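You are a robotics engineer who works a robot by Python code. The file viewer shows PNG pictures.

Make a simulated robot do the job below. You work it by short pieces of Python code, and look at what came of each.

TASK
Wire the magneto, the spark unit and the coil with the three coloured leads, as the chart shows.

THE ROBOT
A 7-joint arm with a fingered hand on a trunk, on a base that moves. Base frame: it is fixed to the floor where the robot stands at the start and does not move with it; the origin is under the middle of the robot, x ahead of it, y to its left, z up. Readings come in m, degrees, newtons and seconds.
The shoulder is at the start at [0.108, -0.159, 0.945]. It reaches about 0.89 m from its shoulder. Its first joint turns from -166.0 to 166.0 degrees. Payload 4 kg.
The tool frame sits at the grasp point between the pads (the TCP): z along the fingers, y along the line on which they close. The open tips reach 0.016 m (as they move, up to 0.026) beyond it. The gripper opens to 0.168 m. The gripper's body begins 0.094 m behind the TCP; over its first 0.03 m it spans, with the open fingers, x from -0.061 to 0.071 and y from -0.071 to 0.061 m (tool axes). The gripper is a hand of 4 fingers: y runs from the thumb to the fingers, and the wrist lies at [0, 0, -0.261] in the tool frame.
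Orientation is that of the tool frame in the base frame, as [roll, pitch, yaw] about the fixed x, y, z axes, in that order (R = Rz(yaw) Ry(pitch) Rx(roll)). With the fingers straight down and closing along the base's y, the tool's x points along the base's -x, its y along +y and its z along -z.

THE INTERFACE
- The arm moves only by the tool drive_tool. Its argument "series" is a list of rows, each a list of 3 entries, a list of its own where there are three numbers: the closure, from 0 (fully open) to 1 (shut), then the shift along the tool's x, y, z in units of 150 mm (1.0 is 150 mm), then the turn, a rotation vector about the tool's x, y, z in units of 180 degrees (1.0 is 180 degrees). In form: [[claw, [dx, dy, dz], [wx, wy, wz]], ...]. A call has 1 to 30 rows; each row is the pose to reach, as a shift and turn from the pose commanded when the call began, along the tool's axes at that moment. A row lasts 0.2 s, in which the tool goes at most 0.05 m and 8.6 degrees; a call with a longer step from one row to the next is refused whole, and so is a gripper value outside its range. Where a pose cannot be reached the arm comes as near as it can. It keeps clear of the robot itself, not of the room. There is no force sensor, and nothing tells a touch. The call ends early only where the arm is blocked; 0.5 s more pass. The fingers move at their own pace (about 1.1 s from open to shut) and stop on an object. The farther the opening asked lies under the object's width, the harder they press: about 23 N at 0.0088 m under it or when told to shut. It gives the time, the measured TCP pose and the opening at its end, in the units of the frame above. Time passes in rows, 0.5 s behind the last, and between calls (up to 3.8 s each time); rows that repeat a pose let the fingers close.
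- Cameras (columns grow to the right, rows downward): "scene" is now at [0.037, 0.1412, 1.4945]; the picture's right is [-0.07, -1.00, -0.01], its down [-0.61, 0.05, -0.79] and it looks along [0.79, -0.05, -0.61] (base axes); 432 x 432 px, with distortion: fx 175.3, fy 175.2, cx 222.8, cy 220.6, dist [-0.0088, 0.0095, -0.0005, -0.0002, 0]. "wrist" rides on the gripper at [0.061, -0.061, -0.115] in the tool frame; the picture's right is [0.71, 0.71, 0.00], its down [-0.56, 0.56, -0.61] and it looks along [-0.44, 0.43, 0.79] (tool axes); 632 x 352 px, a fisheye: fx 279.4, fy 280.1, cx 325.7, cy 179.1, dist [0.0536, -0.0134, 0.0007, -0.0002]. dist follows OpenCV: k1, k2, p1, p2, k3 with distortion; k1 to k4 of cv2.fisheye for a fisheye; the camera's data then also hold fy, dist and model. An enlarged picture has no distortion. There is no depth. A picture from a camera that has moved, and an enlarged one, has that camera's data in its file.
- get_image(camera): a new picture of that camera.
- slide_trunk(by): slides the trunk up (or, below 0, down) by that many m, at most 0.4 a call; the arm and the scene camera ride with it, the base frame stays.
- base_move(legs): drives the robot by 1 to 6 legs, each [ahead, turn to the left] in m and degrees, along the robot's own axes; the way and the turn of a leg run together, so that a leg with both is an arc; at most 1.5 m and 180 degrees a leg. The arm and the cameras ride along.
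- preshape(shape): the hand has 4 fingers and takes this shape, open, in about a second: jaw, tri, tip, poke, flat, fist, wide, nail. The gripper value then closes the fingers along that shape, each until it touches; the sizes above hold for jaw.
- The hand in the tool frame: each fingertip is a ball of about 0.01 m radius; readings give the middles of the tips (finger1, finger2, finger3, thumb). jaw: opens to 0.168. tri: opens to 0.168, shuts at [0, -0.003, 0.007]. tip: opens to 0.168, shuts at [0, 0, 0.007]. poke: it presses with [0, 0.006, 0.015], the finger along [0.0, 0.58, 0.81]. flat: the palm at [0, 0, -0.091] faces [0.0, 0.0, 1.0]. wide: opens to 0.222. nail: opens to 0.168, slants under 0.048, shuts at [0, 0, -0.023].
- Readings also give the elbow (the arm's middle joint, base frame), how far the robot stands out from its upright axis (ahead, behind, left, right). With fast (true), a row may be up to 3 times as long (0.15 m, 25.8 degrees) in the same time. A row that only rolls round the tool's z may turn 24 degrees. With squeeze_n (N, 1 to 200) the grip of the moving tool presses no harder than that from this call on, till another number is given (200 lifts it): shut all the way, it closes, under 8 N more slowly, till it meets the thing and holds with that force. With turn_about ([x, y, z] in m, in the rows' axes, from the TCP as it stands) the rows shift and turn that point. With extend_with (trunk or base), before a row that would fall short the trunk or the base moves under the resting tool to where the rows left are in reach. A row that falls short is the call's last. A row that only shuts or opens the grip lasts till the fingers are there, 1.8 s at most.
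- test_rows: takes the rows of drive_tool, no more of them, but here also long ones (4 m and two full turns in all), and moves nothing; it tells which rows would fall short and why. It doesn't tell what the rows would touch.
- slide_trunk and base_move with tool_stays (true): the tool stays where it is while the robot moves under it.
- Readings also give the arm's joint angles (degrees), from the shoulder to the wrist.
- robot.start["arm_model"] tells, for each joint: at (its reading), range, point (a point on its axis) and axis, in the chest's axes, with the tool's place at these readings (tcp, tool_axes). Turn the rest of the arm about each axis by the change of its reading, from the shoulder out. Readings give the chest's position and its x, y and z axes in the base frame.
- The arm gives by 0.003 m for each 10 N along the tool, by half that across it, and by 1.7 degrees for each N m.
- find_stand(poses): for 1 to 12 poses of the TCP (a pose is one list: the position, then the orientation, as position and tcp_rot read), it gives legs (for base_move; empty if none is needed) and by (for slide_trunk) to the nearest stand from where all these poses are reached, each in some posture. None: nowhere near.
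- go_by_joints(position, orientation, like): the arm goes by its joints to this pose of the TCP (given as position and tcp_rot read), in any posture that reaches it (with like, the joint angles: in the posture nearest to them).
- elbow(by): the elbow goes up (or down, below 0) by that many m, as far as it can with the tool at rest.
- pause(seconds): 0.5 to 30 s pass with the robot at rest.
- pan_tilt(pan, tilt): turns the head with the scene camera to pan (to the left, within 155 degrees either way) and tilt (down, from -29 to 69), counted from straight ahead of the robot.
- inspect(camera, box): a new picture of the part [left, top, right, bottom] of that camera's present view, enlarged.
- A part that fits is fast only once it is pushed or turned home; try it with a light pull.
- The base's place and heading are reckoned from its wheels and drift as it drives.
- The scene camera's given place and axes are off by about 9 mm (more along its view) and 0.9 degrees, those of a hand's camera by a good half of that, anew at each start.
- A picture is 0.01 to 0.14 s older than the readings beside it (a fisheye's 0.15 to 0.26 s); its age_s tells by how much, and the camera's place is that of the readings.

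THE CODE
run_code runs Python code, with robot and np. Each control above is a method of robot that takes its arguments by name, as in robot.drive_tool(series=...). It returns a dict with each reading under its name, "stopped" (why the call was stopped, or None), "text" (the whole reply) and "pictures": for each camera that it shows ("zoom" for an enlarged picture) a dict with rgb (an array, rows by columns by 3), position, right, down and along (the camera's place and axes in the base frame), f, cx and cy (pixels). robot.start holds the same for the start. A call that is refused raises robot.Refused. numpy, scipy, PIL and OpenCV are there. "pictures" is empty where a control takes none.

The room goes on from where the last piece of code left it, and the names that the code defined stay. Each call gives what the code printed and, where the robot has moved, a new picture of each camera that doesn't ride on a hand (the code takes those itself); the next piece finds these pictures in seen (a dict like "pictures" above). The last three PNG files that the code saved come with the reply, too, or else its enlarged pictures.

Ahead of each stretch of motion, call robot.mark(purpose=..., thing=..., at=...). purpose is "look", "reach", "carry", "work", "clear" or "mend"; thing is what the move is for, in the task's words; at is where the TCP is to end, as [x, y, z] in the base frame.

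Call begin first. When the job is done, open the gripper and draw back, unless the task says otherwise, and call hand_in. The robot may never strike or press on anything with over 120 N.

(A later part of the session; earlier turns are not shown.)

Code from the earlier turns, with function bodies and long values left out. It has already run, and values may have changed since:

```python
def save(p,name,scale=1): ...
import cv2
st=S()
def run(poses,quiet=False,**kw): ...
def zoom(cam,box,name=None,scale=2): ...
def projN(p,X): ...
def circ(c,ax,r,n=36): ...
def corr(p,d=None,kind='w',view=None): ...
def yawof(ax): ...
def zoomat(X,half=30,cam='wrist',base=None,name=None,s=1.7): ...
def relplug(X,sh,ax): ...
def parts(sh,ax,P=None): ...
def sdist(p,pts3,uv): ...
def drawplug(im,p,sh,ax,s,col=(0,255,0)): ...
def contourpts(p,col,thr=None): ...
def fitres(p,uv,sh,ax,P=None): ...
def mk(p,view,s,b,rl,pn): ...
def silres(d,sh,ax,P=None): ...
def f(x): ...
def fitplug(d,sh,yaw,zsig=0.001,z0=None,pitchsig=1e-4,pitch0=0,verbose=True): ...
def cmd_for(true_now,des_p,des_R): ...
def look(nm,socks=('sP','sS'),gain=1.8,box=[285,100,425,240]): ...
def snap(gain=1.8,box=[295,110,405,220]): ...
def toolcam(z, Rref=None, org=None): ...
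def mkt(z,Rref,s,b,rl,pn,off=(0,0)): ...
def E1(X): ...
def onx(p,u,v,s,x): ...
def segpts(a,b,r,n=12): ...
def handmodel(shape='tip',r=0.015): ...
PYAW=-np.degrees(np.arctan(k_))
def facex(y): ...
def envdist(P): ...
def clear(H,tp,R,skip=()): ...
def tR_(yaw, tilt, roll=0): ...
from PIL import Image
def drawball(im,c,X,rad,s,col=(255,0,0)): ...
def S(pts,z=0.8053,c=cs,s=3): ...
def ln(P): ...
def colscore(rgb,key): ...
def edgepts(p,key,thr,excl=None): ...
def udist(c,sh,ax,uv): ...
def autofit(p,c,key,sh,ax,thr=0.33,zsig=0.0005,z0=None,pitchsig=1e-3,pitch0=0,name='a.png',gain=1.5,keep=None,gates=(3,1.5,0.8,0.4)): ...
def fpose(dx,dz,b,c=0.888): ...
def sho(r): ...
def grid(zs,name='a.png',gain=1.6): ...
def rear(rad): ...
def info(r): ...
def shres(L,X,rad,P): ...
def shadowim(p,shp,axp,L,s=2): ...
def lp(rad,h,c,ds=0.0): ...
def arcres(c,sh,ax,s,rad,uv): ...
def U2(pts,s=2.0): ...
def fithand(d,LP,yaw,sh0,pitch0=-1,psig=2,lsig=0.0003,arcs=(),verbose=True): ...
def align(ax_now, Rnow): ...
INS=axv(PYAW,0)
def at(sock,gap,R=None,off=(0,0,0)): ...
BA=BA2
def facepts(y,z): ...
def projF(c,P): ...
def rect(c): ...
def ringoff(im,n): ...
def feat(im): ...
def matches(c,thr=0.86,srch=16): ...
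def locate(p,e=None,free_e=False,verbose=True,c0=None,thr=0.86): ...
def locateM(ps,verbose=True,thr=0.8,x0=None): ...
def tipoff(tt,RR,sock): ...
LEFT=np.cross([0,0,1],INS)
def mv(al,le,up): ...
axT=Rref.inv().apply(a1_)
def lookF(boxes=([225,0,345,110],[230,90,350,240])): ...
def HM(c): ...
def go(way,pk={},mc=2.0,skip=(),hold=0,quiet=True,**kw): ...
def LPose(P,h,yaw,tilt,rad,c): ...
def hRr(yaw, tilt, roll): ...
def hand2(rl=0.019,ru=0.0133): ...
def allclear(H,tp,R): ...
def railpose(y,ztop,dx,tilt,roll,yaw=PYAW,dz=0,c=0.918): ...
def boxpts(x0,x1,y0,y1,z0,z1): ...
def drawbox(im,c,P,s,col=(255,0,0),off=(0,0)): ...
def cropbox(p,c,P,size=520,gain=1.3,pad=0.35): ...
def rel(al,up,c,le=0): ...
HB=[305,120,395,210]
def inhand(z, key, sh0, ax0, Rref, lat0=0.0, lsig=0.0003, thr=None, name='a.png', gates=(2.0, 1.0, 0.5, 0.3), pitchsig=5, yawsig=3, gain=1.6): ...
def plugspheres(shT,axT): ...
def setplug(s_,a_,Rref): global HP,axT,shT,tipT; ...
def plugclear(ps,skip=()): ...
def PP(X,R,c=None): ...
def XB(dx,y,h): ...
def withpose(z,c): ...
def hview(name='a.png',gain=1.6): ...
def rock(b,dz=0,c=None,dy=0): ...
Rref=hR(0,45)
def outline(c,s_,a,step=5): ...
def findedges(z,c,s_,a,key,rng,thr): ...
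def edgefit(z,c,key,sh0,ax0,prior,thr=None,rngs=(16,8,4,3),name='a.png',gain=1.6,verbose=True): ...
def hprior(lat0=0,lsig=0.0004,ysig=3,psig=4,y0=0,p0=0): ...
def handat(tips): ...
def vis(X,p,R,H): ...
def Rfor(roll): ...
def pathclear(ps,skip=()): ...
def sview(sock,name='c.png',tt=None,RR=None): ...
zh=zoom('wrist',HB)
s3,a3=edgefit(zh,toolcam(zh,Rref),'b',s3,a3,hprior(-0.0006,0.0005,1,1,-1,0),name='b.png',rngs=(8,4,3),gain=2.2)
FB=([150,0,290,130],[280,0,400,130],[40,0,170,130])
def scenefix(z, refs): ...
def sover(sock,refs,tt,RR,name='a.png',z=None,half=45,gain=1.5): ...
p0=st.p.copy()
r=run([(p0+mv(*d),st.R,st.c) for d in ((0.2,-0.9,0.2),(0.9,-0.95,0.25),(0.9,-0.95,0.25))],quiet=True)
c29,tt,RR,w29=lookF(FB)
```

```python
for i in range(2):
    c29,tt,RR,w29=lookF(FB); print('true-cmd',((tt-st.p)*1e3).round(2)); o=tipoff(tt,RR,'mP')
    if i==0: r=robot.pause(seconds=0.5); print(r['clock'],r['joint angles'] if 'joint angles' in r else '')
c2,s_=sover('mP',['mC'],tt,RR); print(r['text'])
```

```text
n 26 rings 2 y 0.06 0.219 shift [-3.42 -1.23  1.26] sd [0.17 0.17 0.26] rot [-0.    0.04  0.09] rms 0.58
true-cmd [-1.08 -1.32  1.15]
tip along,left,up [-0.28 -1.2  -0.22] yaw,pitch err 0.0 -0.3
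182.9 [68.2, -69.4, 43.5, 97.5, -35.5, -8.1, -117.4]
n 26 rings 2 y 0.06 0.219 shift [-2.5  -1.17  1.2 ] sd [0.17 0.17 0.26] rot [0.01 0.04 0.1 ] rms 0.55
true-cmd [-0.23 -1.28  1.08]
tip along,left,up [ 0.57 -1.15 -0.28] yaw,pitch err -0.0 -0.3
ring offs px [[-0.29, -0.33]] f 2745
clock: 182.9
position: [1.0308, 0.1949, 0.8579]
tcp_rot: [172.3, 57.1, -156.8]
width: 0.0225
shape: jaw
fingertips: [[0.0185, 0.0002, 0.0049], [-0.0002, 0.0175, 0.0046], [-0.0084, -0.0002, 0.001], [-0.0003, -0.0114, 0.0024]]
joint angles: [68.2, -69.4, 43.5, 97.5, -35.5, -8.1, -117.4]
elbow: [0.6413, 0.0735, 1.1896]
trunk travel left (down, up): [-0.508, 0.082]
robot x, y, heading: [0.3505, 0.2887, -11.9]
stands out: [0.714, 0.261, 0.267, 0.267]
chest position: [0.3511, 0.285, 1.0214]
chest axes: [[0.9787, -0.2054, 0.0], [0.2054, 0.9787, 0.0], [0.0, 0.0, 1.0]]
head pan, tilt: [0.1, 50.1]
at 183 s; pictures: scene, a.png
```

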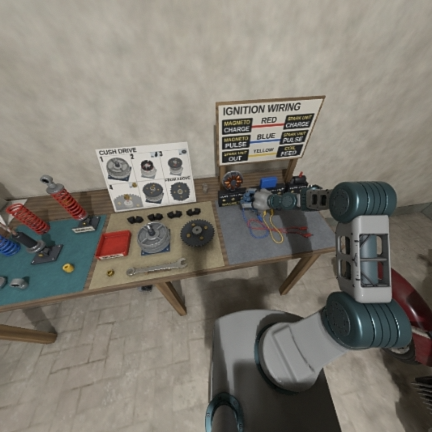

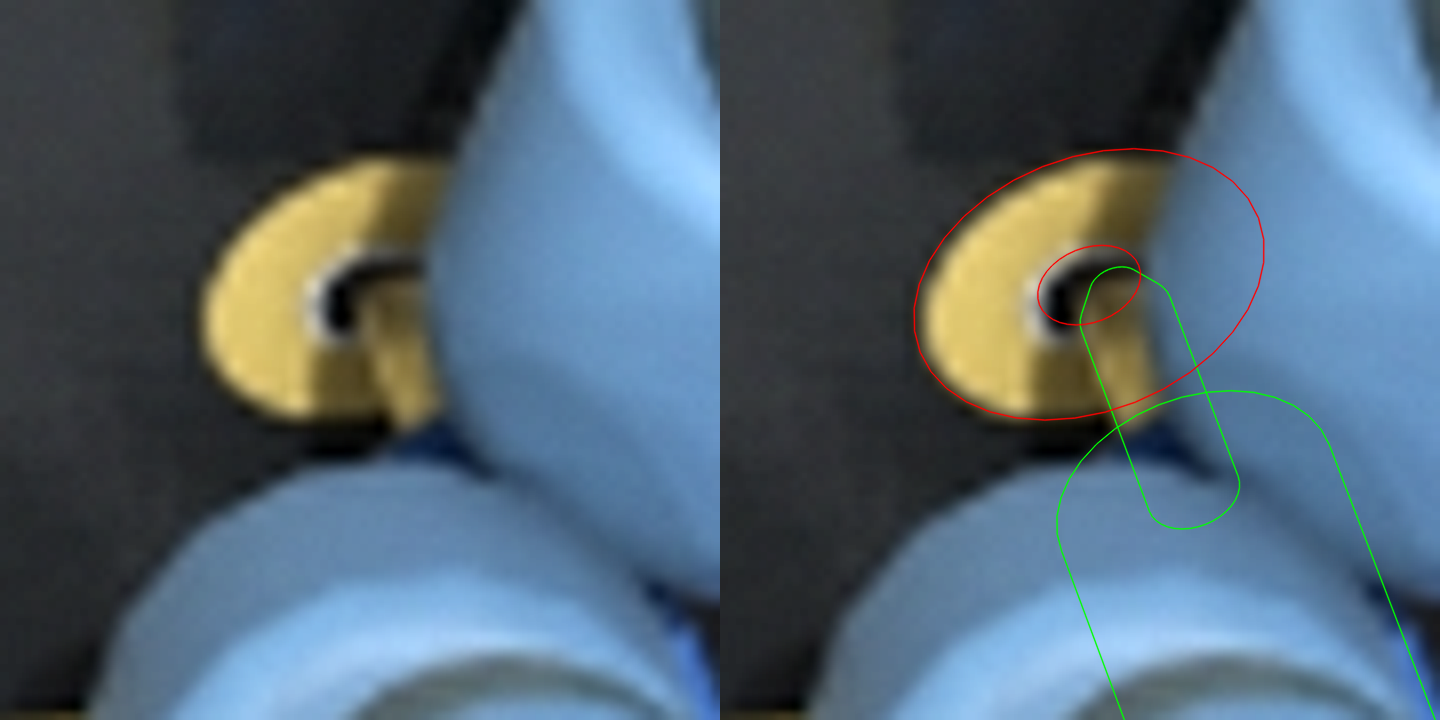

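```python
p0=st.p.copy()
r=run([(p0+mv(*d),st.R,st.c) for d in ((0,0.9,0.2),(0.3,0.95,0.25),(1.2,0.95,0.25),(2.5,0.95,0.25),(2.5,0.95,0.25),(2.5,0.95,0.25))],quiet=True); info(r)
c29,tt,RR,w29=lookF(FB); print('true-cmd',((tt-st.p)*1e3).round(2),np.degrees((RR*st.R.inv()).as_rotvec()).round(2)); o=tipoff(tt,RR,'mP')
c2,s_=sover('mP',['mC'],tt,RR); zh=hview('b.png',1.6)
```

```text
184.1 err [-0.4 -2.   1.5] rot [ 0.2  0.1 -0.2] w 0.0225 h [38.  55.1 62.6 54.2] [[18.5, 0.2, 4.9], [-0.2, 17.5, 4.6], [-8.4, -0.2, 1.0], [-0.3, -11.4, 2.4]]
n 26 rings 2 y 0.06 0.219 shift [-0.92  1.47  0.91] sd [0.17 0.16 0.25] rot [0.12 0.04 0.09] rms 0.51
true-cmd [-0.67 -1.58  1.48] [ 0.26  0.12 -0.04]
tip along,left,up [ 2.64 -0.49  0.37] yaw,pitch err 0.0 -0.3
ring offs px [[-0.25, -0.37]] f 2745
at 184 s; pictures: scene, a.png, b.png
```

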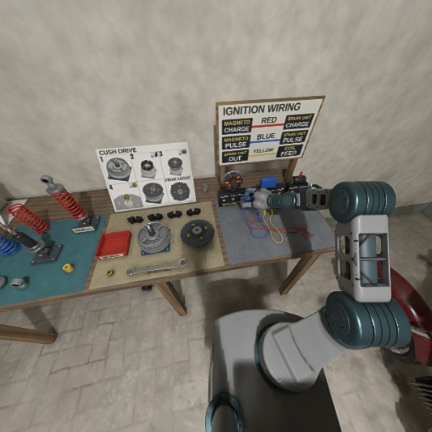

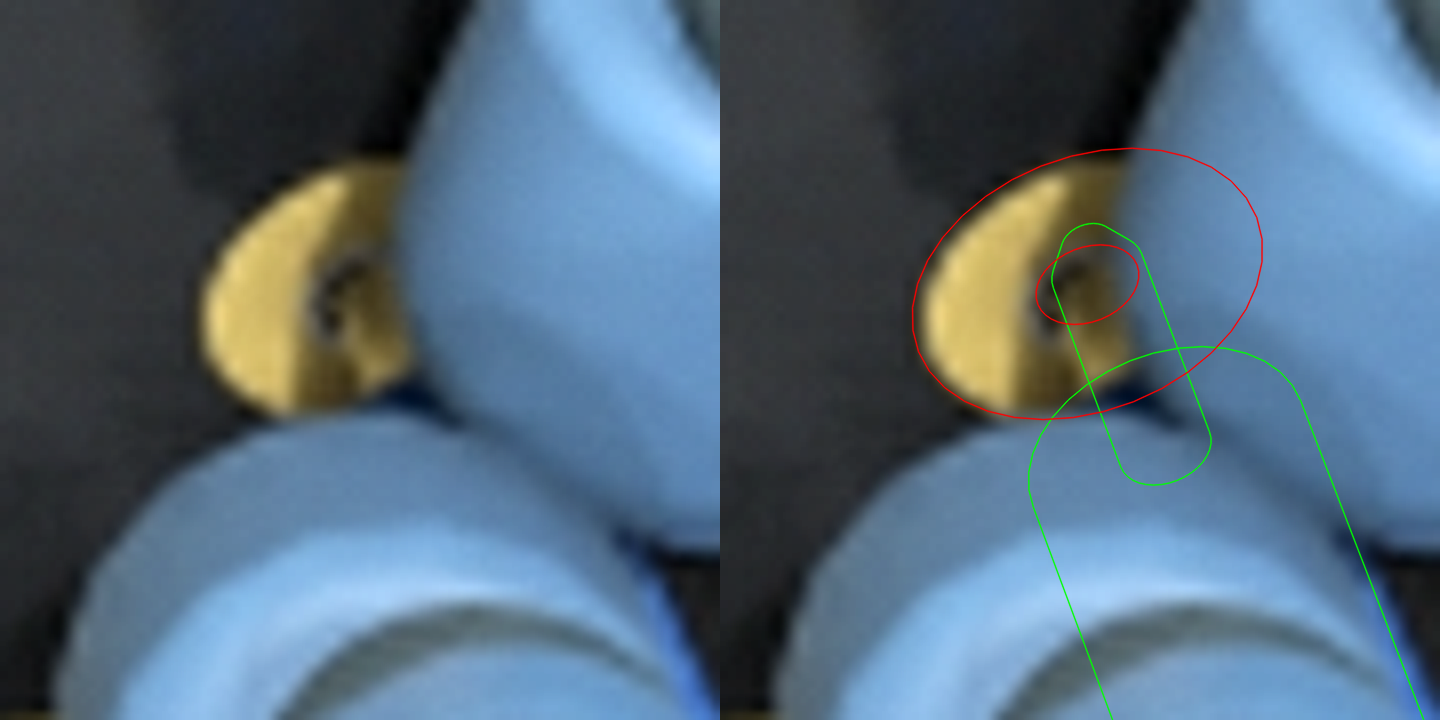

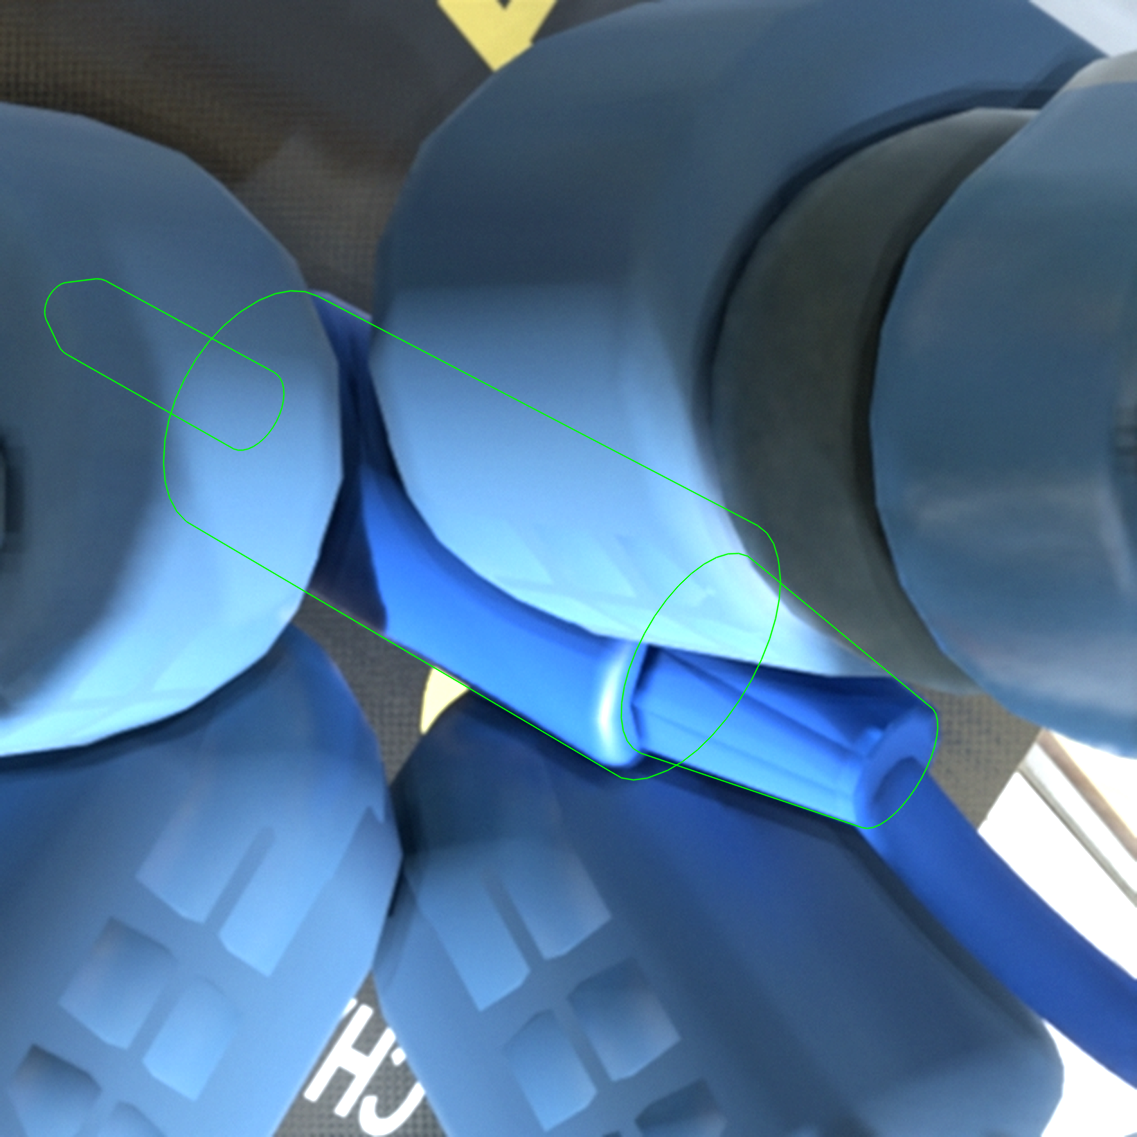

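```python
p0=st.p.copy()
r=run([(p0+mv(*d),st.R,st.c) for d in ((1,0.3,-0.15),(2.6,0.4,-0.2),(4.4,0.4,-0.2),(6.2,0.4,-0.2),(7,0.4,-0.2),(7,0.4,-0.2))],quiet=True); info(r)
c29,tt,RR,w29=lookF(FB); print('true-cmd',((tt-st.p)*1e3).round(2),np.degrees((RR*st.R.inv()).as_rotvec()).round(2)); o=tipoff(tt,RR,'mP')
c2,s_=sover('mP',['mC'],tt,RR); zh=hview('b.png',1.6)
```

```text
185.5 err [-3.2 -1.4  0.2] rot [ 0.2  0.2 -0.3] w 0.0226 h [36.5 53.6 61.1 52.7] [[18.5, 0.2, 4.9], [-0.2, 17.5, 4.6], [-8.4, -0.2, 1.0], [-0.3, -11.4, 2.4]]
n 24 rings 2 y 0.067 0.213 shift [-0.28 -0.19  0.68] sd [0.18 0.16 0.24] rot [0.11 0.04 0.13] rms 0.44
true-cmd [-2.83 -1.3   1.67] [ 0.32  0.26 -0.04]
tip along,left,up [7.45 0.16 0.3 ] yaw,pitch err 0.0 -0.4
ring offs px [[-0.32, -0.26]] f 2745
at 186 s; pictures: scene, a.png, b.png
```

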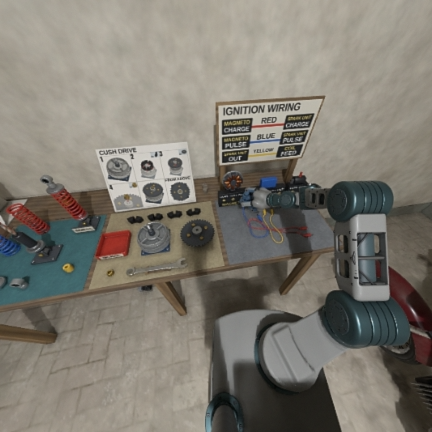

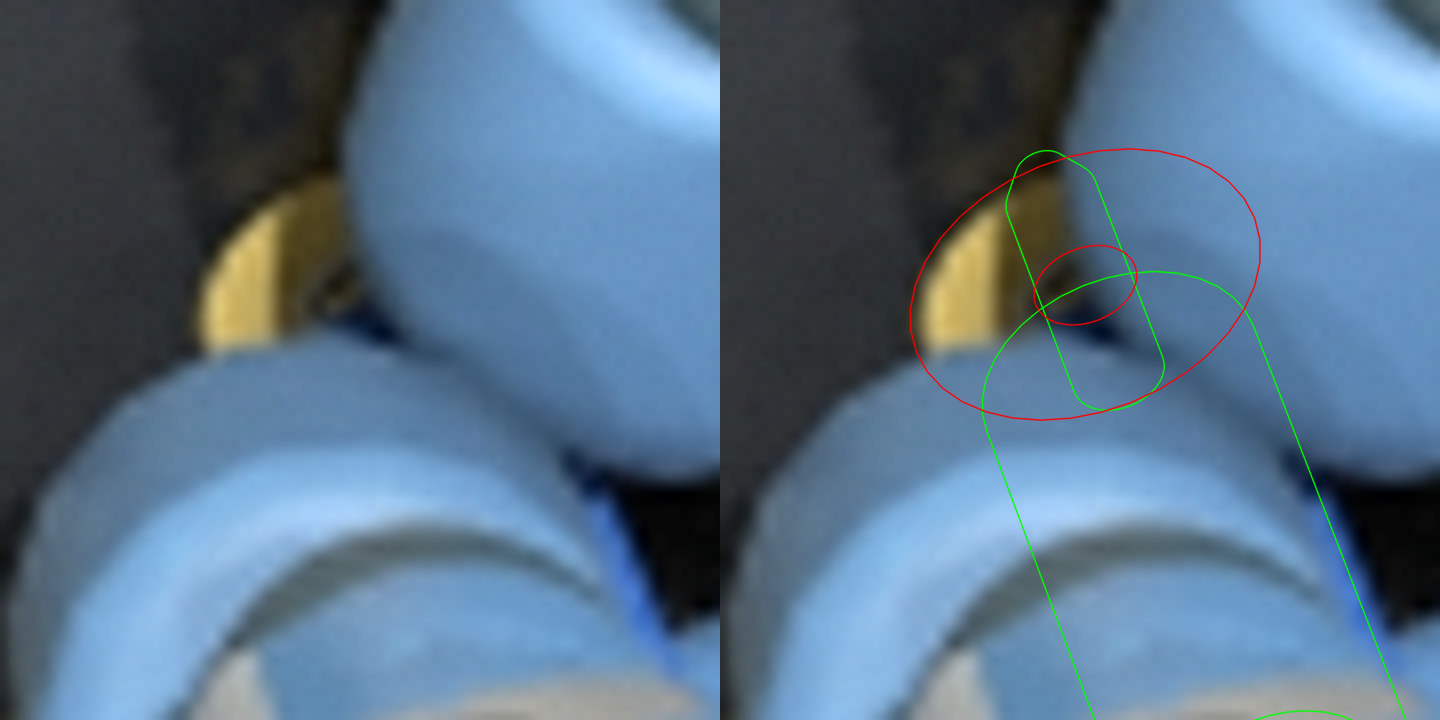

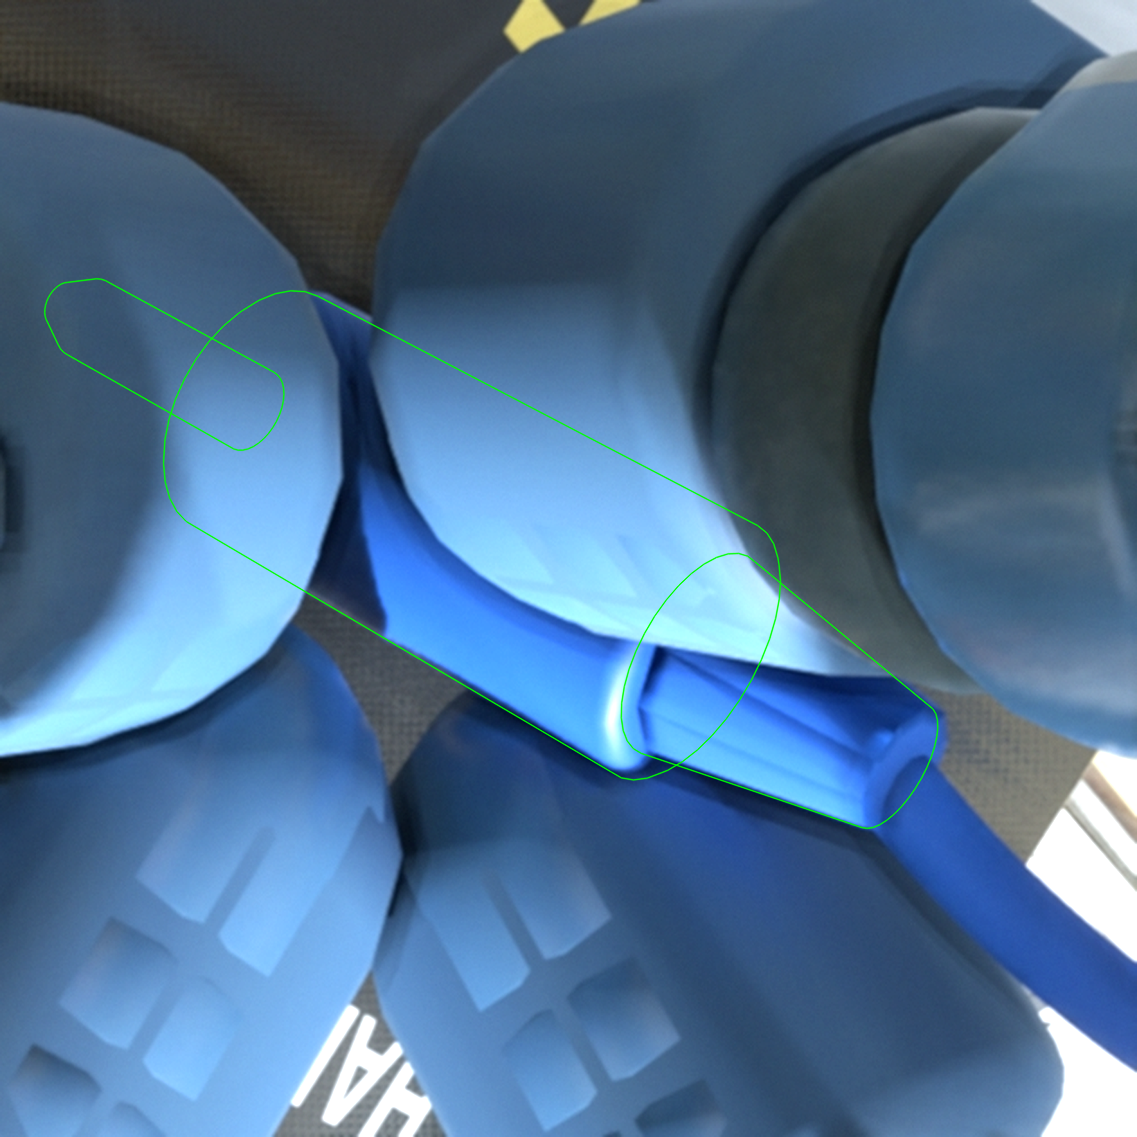

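```python
p0=st.p.copy()
r=run([(p0+mv(*d),st.R,st.c) for d in ((1,0,0),(2.2,0,-0.1),(3.4,0,-0.1),(4,0,-0.1),(4,0,-0.1))],quiet=True); info(r)
c29,tt,RR,w29=lookF(FB); print('true-cmd',((tt-st.p)*1e3).round(2),np.degrees((RR*st.R.inv()).as_rotvec()).round(2)); o=tipoff(tt,RR,'mP')
c2,s_=sover('mP',['mC'],tt,RR); zh=hview('b.png',1.6)
```

```text
186.6 err [-3.4 -1.   0.3] rot [0.3 0.4 0.1] w 0.0226 h [36.5 53.7 61.1 52.7] [[18.5, 0.2, 4.9], [-0.2, 17.5, 4.6], [-8.4, -0.2, 1.0], [-0.3, -11.4, 2.4]]
n 23 rings 2 y 0.067 0.213 shift [-1.33 -0.92  0.68] sd [0.18 0.16 0.24] rot [ 0.03 -0.   -0.01] rms 0.47
true-cmd [-4.81 -0.83  0.79] [0.37 0.51 0.09]
tip along,left,up [ 9.39  0.66 -0.8 ] yaw,pitch err 0.2 -0.7
ring offs px [[-0.33, -0.42]] f 2745
at 187 s; pictures: scene, a.png, b.png
```

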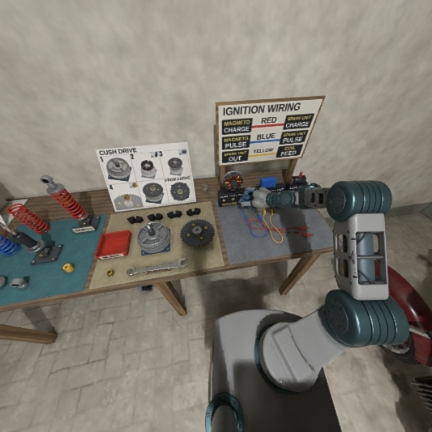

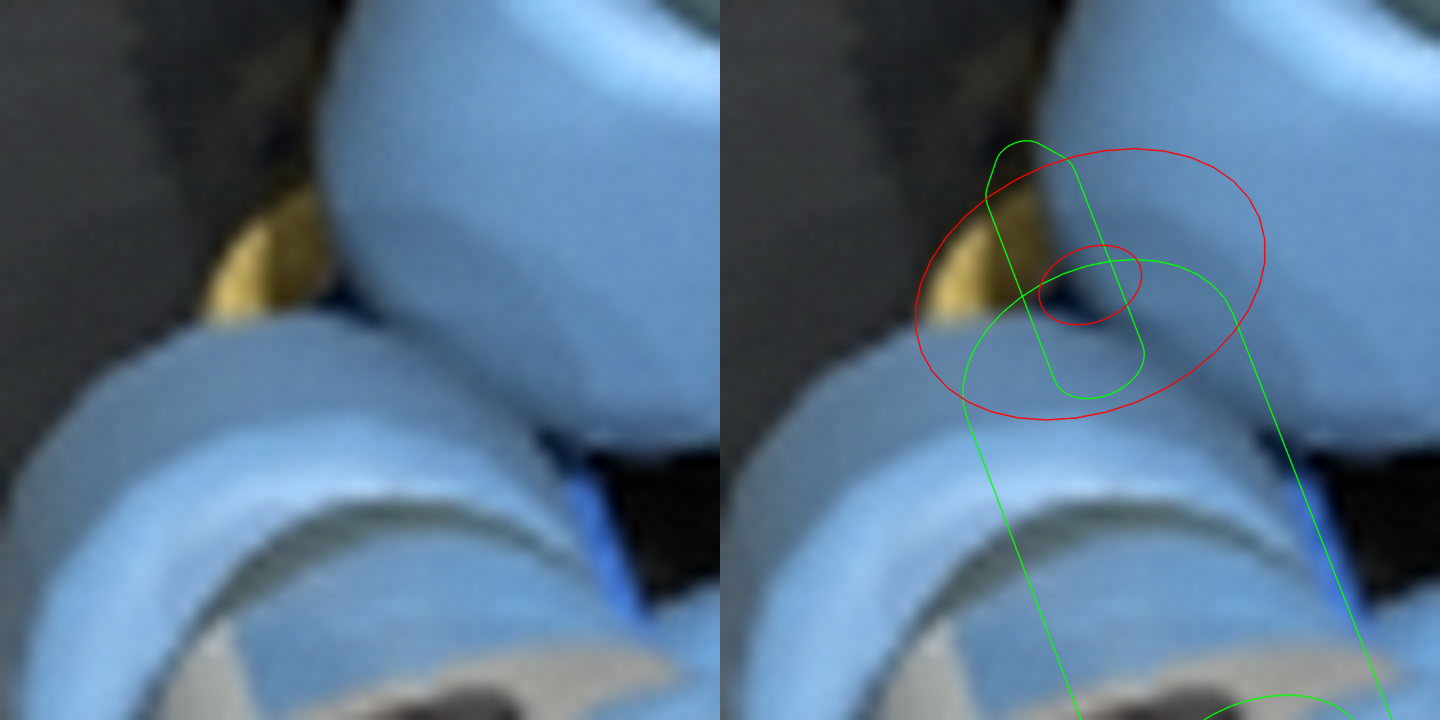

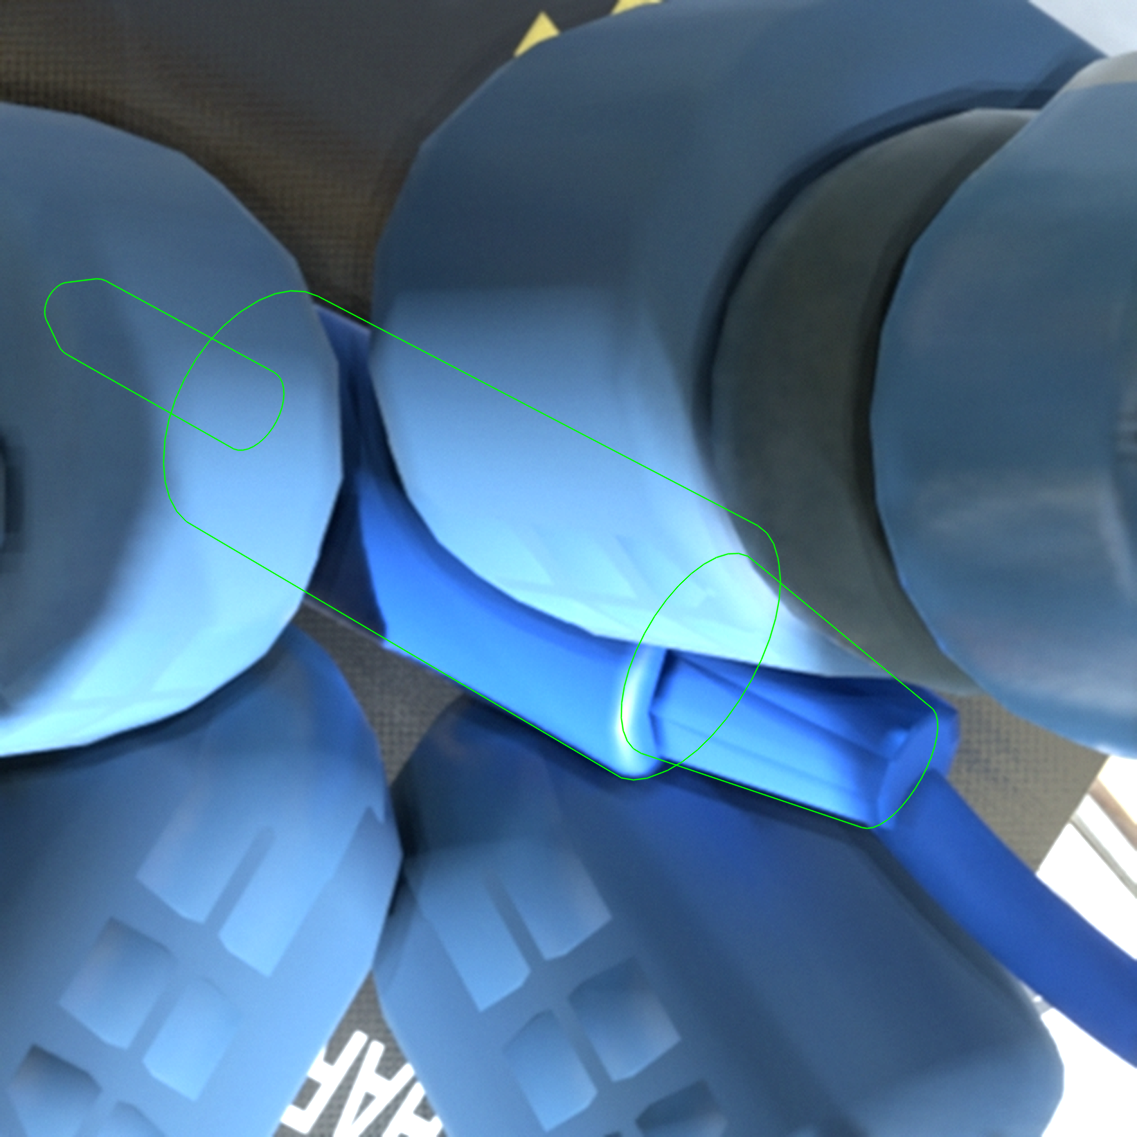

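```python
p0=st.p.copy()
r=run([(p0+mv(*d),st.R,0.95) for d in ((0,-0.3,0.4),(0.4,-0.5,0.7),(1.4,-0.5,0.7),(2.5,-0.5,0.7),(3,-0.5,0.7),(3,-0.5,0.7))],quiet=True,squeeze_n=22); info(r)
c29,tt,RR,w29=lookF(FB); print('true-cmd',((tt-st.p)*1e3).round(2),np.degrees((RR*st.R.inv()).as_rotvec()).round(2)); o=tipoff(tt,RR,'mP')
c2,s_=sover('mP',['mC'],tt,RR); zh=hview('b.png',1.6)
```

```text
192.8 err [-4.6 -1.  -0.1] rot [0.3 0.5 0.2] w 0.0235 h [38.7 55.2 59.6 53.2] [[16.6, 0.0, 4.2], [-1.5, 16.0, 4.1], [-5.8, -0.1, 0.2], [0.4, -11.0, 1.0]]
n 22 rings 2 y 0.068 0.213 shift [-0.21  0.85  1.48] sd [0.17 0.14 0.23] rot [0.09 0.02 0.  ] rms 0.44
true-cmd [-4.34 -0.36  0.3 ] [0.33 0.38 0.13]
tip along,left,up [12.87  0.66 -0.53] yaw,pitch err 0.2 -0.5
ring offs px [[-0.2, -0.12]] f 2745
at 196 s; pictures: scene, a.png, b.png
```

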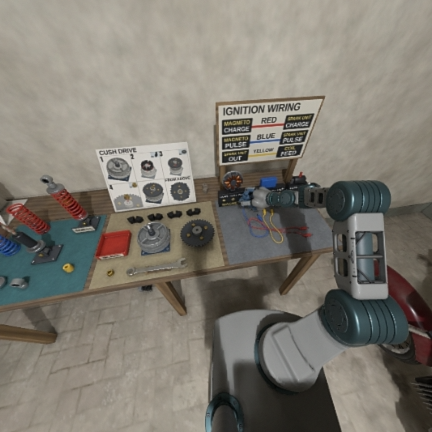

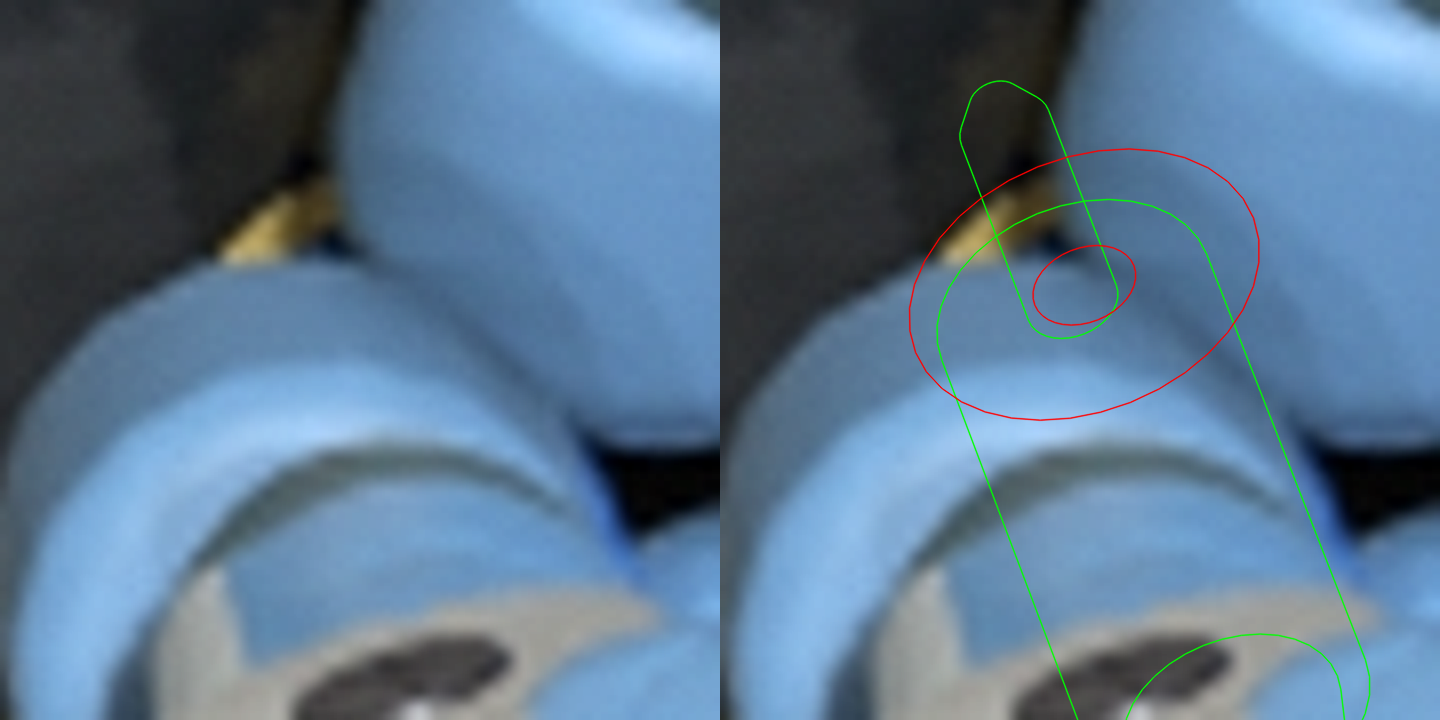

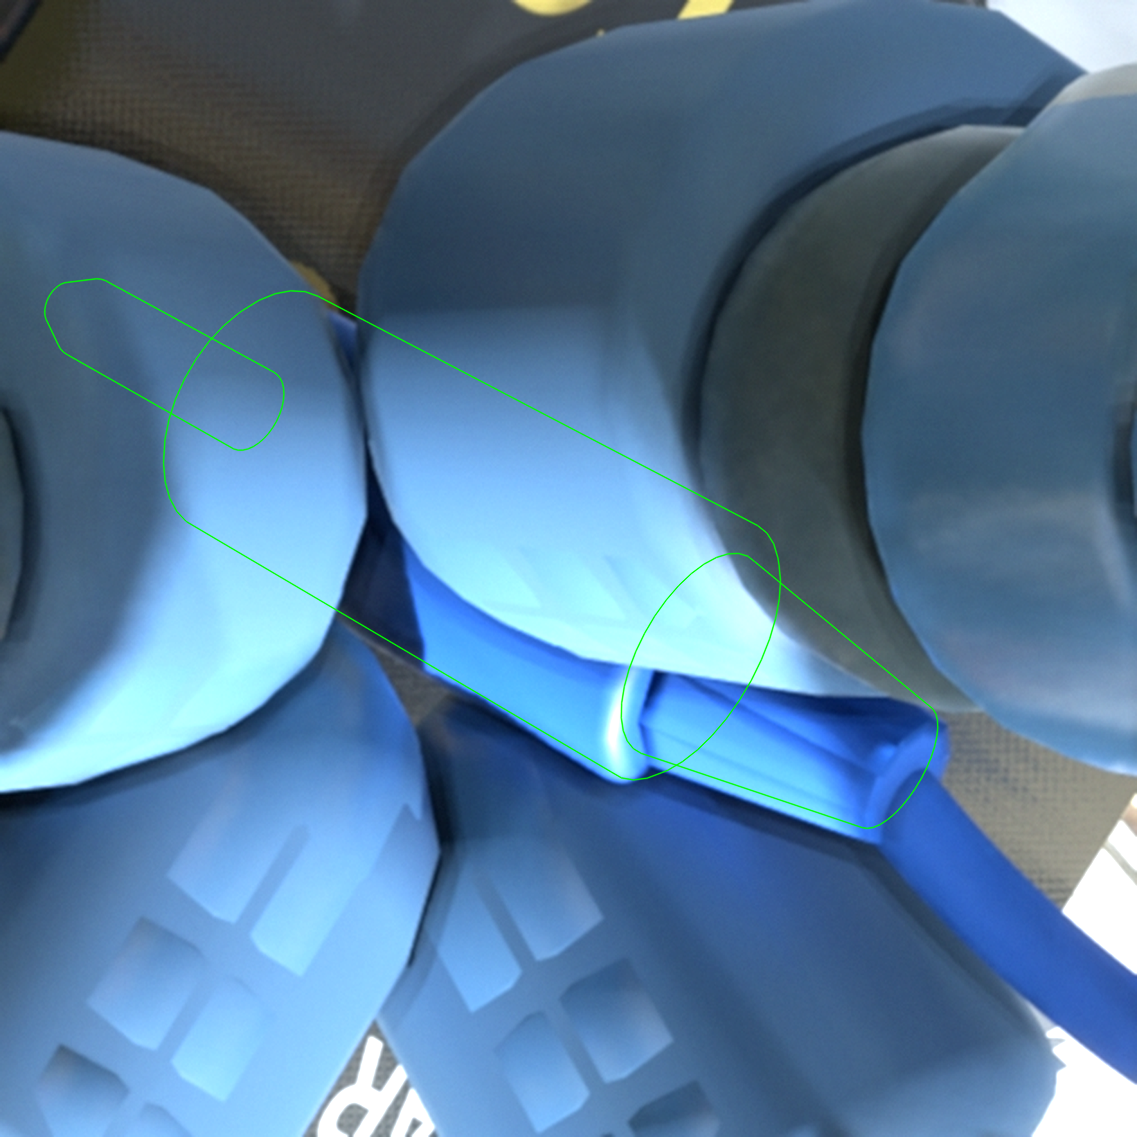

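```python
p0=st.p.copy()
r=run([(p0+mv(*d),st.R,st.c) for d in ((0.8,-0.2,0.1),(2,-0.3,0.2),(3.2,-0.3,0.2),(3.8,-0.3,0.2),(3.8,-0.3,0.2))],quiet=True); info(r)
c29,tt,RR,w29=lookF(FB); print('true-cmd',((tt-st.p)*1e3).round(2),np.degrees((RR*st.R.inv()).as_rotvec()).round(2)); o=tipoff(tt,RR,'mP')
c2,s_=sover('mP',['mC'],tt,RR); zh=hview('b.png',1.6)
```

```text
198.7 err [-6.8 -2.6 -0.8] rot [0.3 0.8 0.1] w 0.0236 h [38.3 54.7 59.1 52.6] [[16.6, 0.0, 4.2], [-1.5, 16.0, 4.1], [-5.8, -0.1, 0.2], [0.4, -11.0, 1.0]]
n 22 rings 2 y 0.068 0.213 shift [ 0.14 -0.55  1.38] sd [0.17 0.15 0.23] rot [0.09 0.01 0.03] rms 0.47
true-cmd [-6.93 -0.44  0.22] [0.37 0.71 0.09]
tip along,left,up [14.03  0.21 -0.58] yaw,pitch err 0.2 -0.9
ring offs px [[-0.33, -0.17]] f 2745
at 201 s; pictures: scene, a.png, b.png
```

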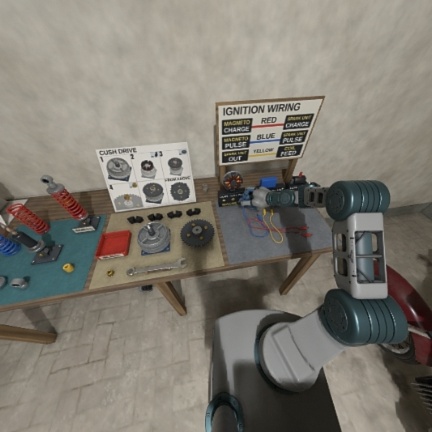

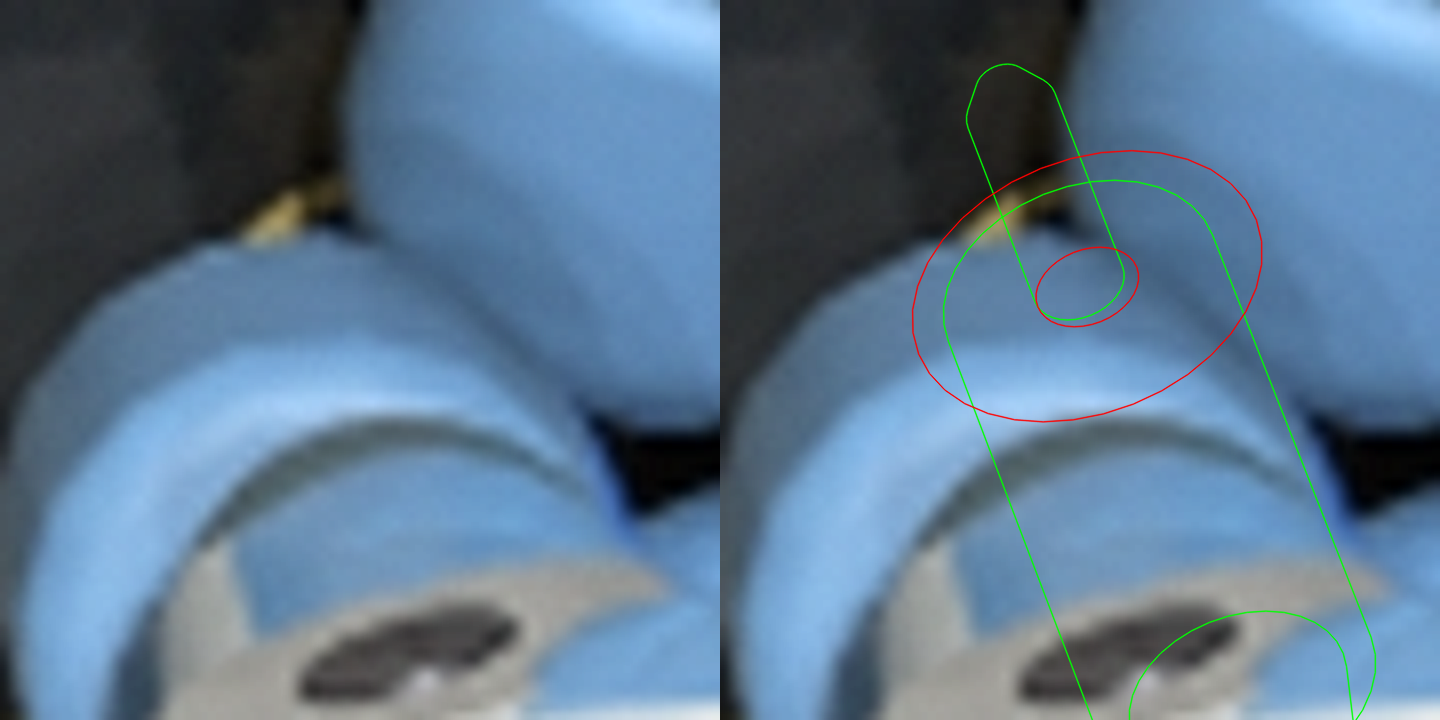

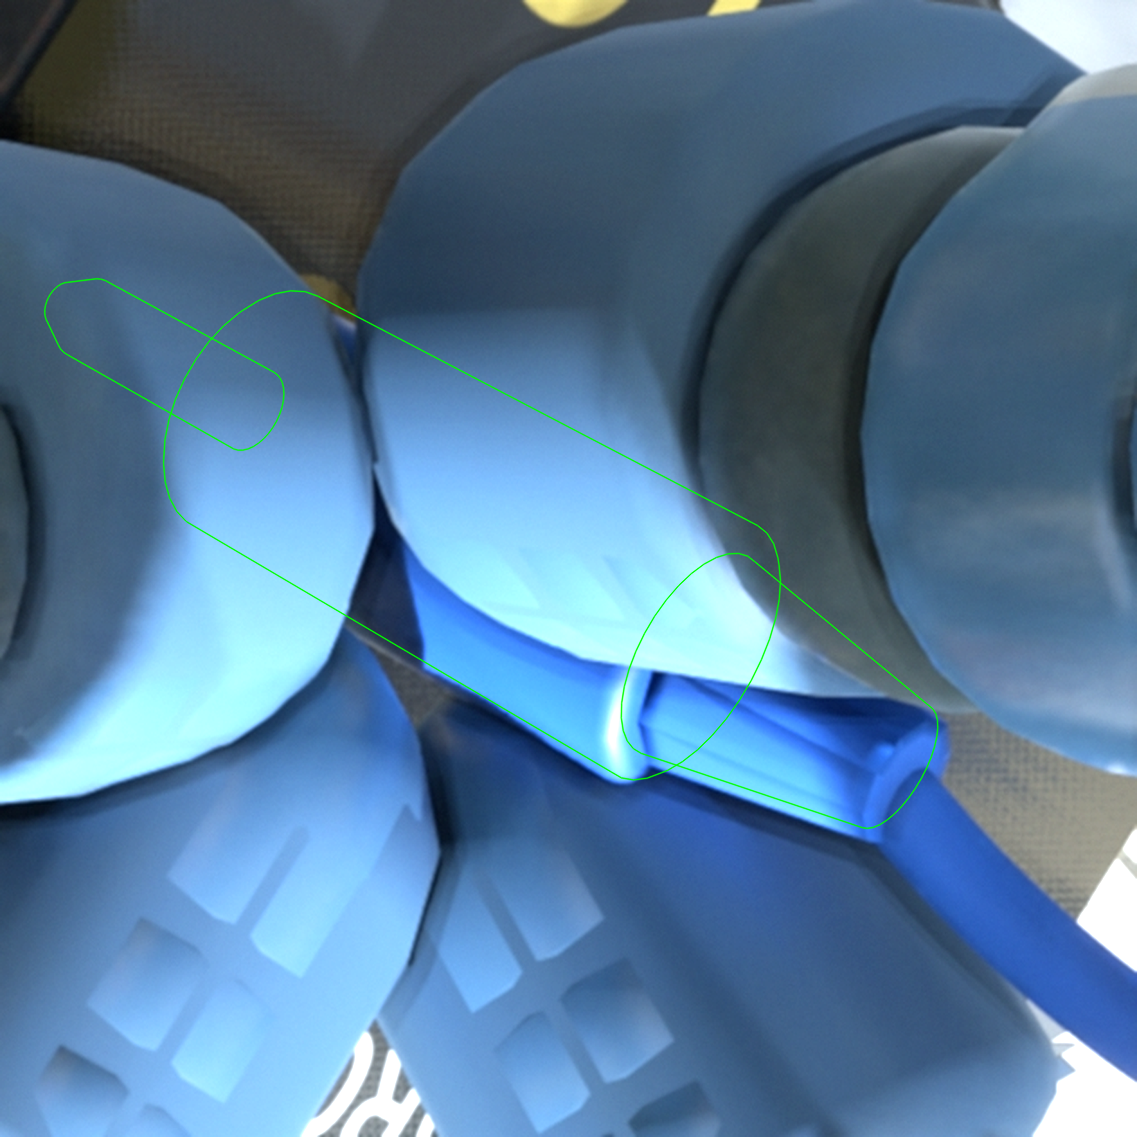

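```python
def seatfit(sock,z,cam,key,name='b.png',g0=0.0005,gain=1.6,rngs=(12,6,4,3),thr=None):
    L=BA['L'][sock]
    def pr(s_,a):
        X=s_+a*((L-s_)@INS); d=X-L
        return [d@LEFT/0.0003,d[2]/0.0003,(yawof(a)-PYAW)/1.0,np.degrees(np.arcsin(a[2]))/1.0]
    s_,a=edgefit(z,withpose(z,cam),key,L-INS*g0,INS,pr,name=name,gain=gain,rngs=rngs,thr=thr,verbose=False)
    d=s_-L; print('shoulder along,left,up',(np.array([d@INS,d@LEFT,d[2]])*1e3).round(2),'yaw,pitch',round(yawof(a)-PYAW,1),round(np.degrees(np.arcsin(a[2])),1)); return s_,a
seatfit('mP',zh,c29,'b'); print((BA['L']['mP'][0]-facex(BA['L']['mP'][1]))*1e3)
```

```text
shoulder along,left,up [-0.2   0.01  0.02] yaw,pitch -0.2 -0.7
-0.019471905798207345
at 201 s; pictures: b.png
```

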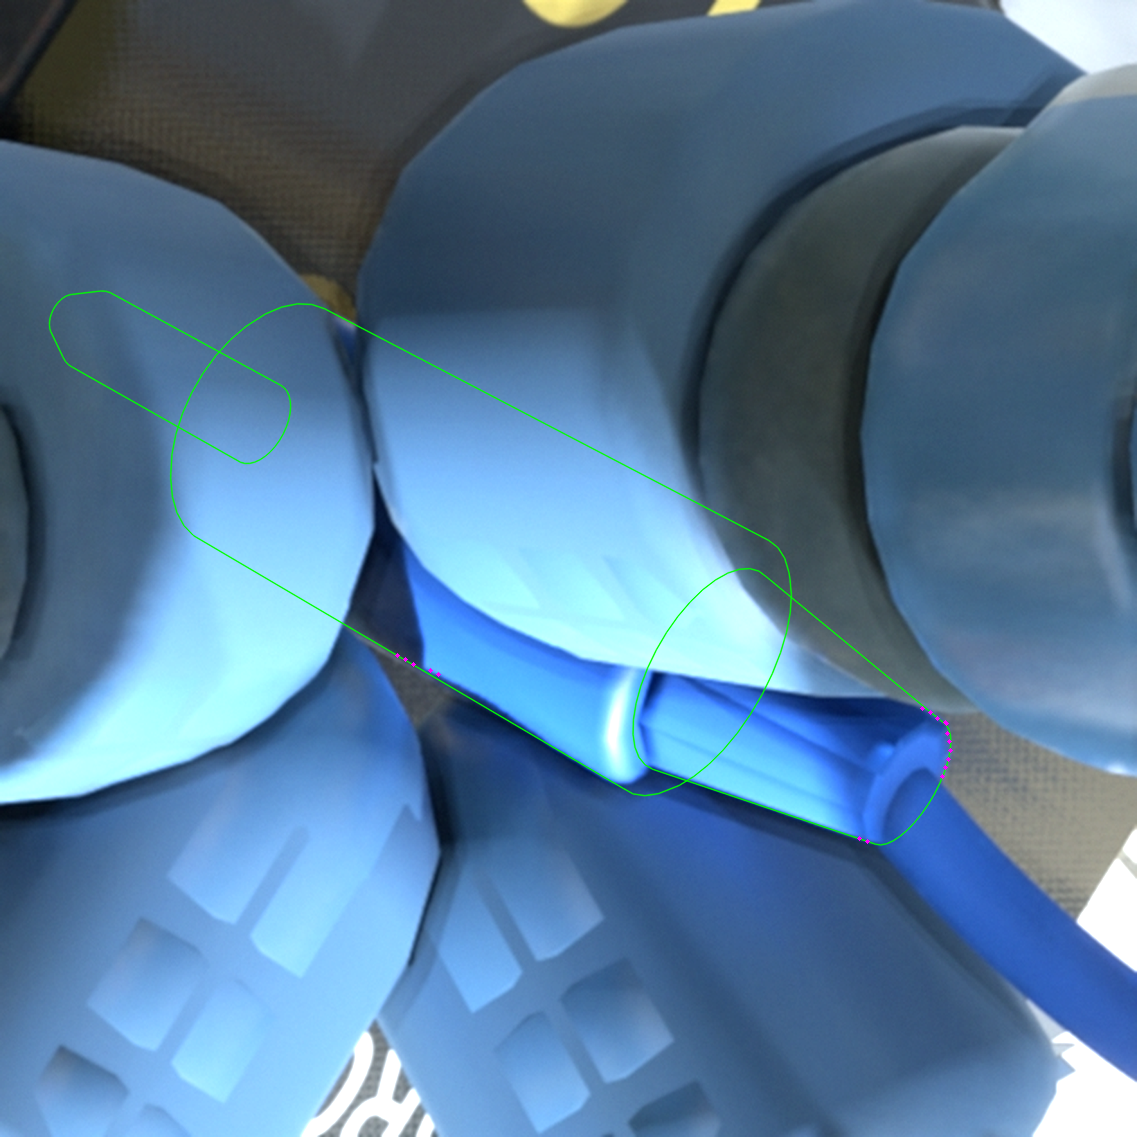

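```python
p0=st.p.copy()
robot.mark(purpose='work',thing='blue lead plug, light pull at magneto PULSE',at=list(p0+mv(-8.2,0,0)))
r=run([(p0+mv(*d),st.R,st.c) for d in ((-2,0,0),(-5,0,-0.2),(-7.4,0,-0.4),(-8.2,0,-0.5),(-8.2,0,-0.5))],quiet=True); info(r)
c29,tt,RR,w29=lookF(FB); print('true-cmd',((tt-st.p)*1e3).round(2),np.degrees((RR*st.R.inv()).as_rotvec()).round(2)); o=tipoff(tt,RR,'mP')
zh=zoom('wrist',HB); seatfit('mP',zh,c29,'b')
zS=zoom('scene',[215,180,305,270],'a.png',2.8); save(w29,'c.png',2)
```

```text
202.6 err [ 0.1 -0.8 -0.5] rot [0.2 0.1 0. ] w 0.0235 h [38.  54.4 59.  52.5] [[16.6, 0.0, 4.2], [-1.5, 16.0, 4.1], [-5.8, -0.1, 0.2], [0.4, -11.0, 1.0]]
n 22 rings 2 y 0.068 0.213 shift [ 0.67 -0.6  -0.04] sd [0.18 0.15 0.23] rot [0.09 0.02 0.  ] rms 0.48
true-cmd [ 0.66 -0.41  0.97] [ 0.25  0.14 -0.15]
tip along,left,up [13.56  0.24 -0.04] yaw,pitch err -0.1 -0.3
shoulder along,left,up [-0.18  0.02  0.11] yaw,pitch -0.1 -0.9
at 206 s; pictures: scene, b.png, a.png, c.png
```

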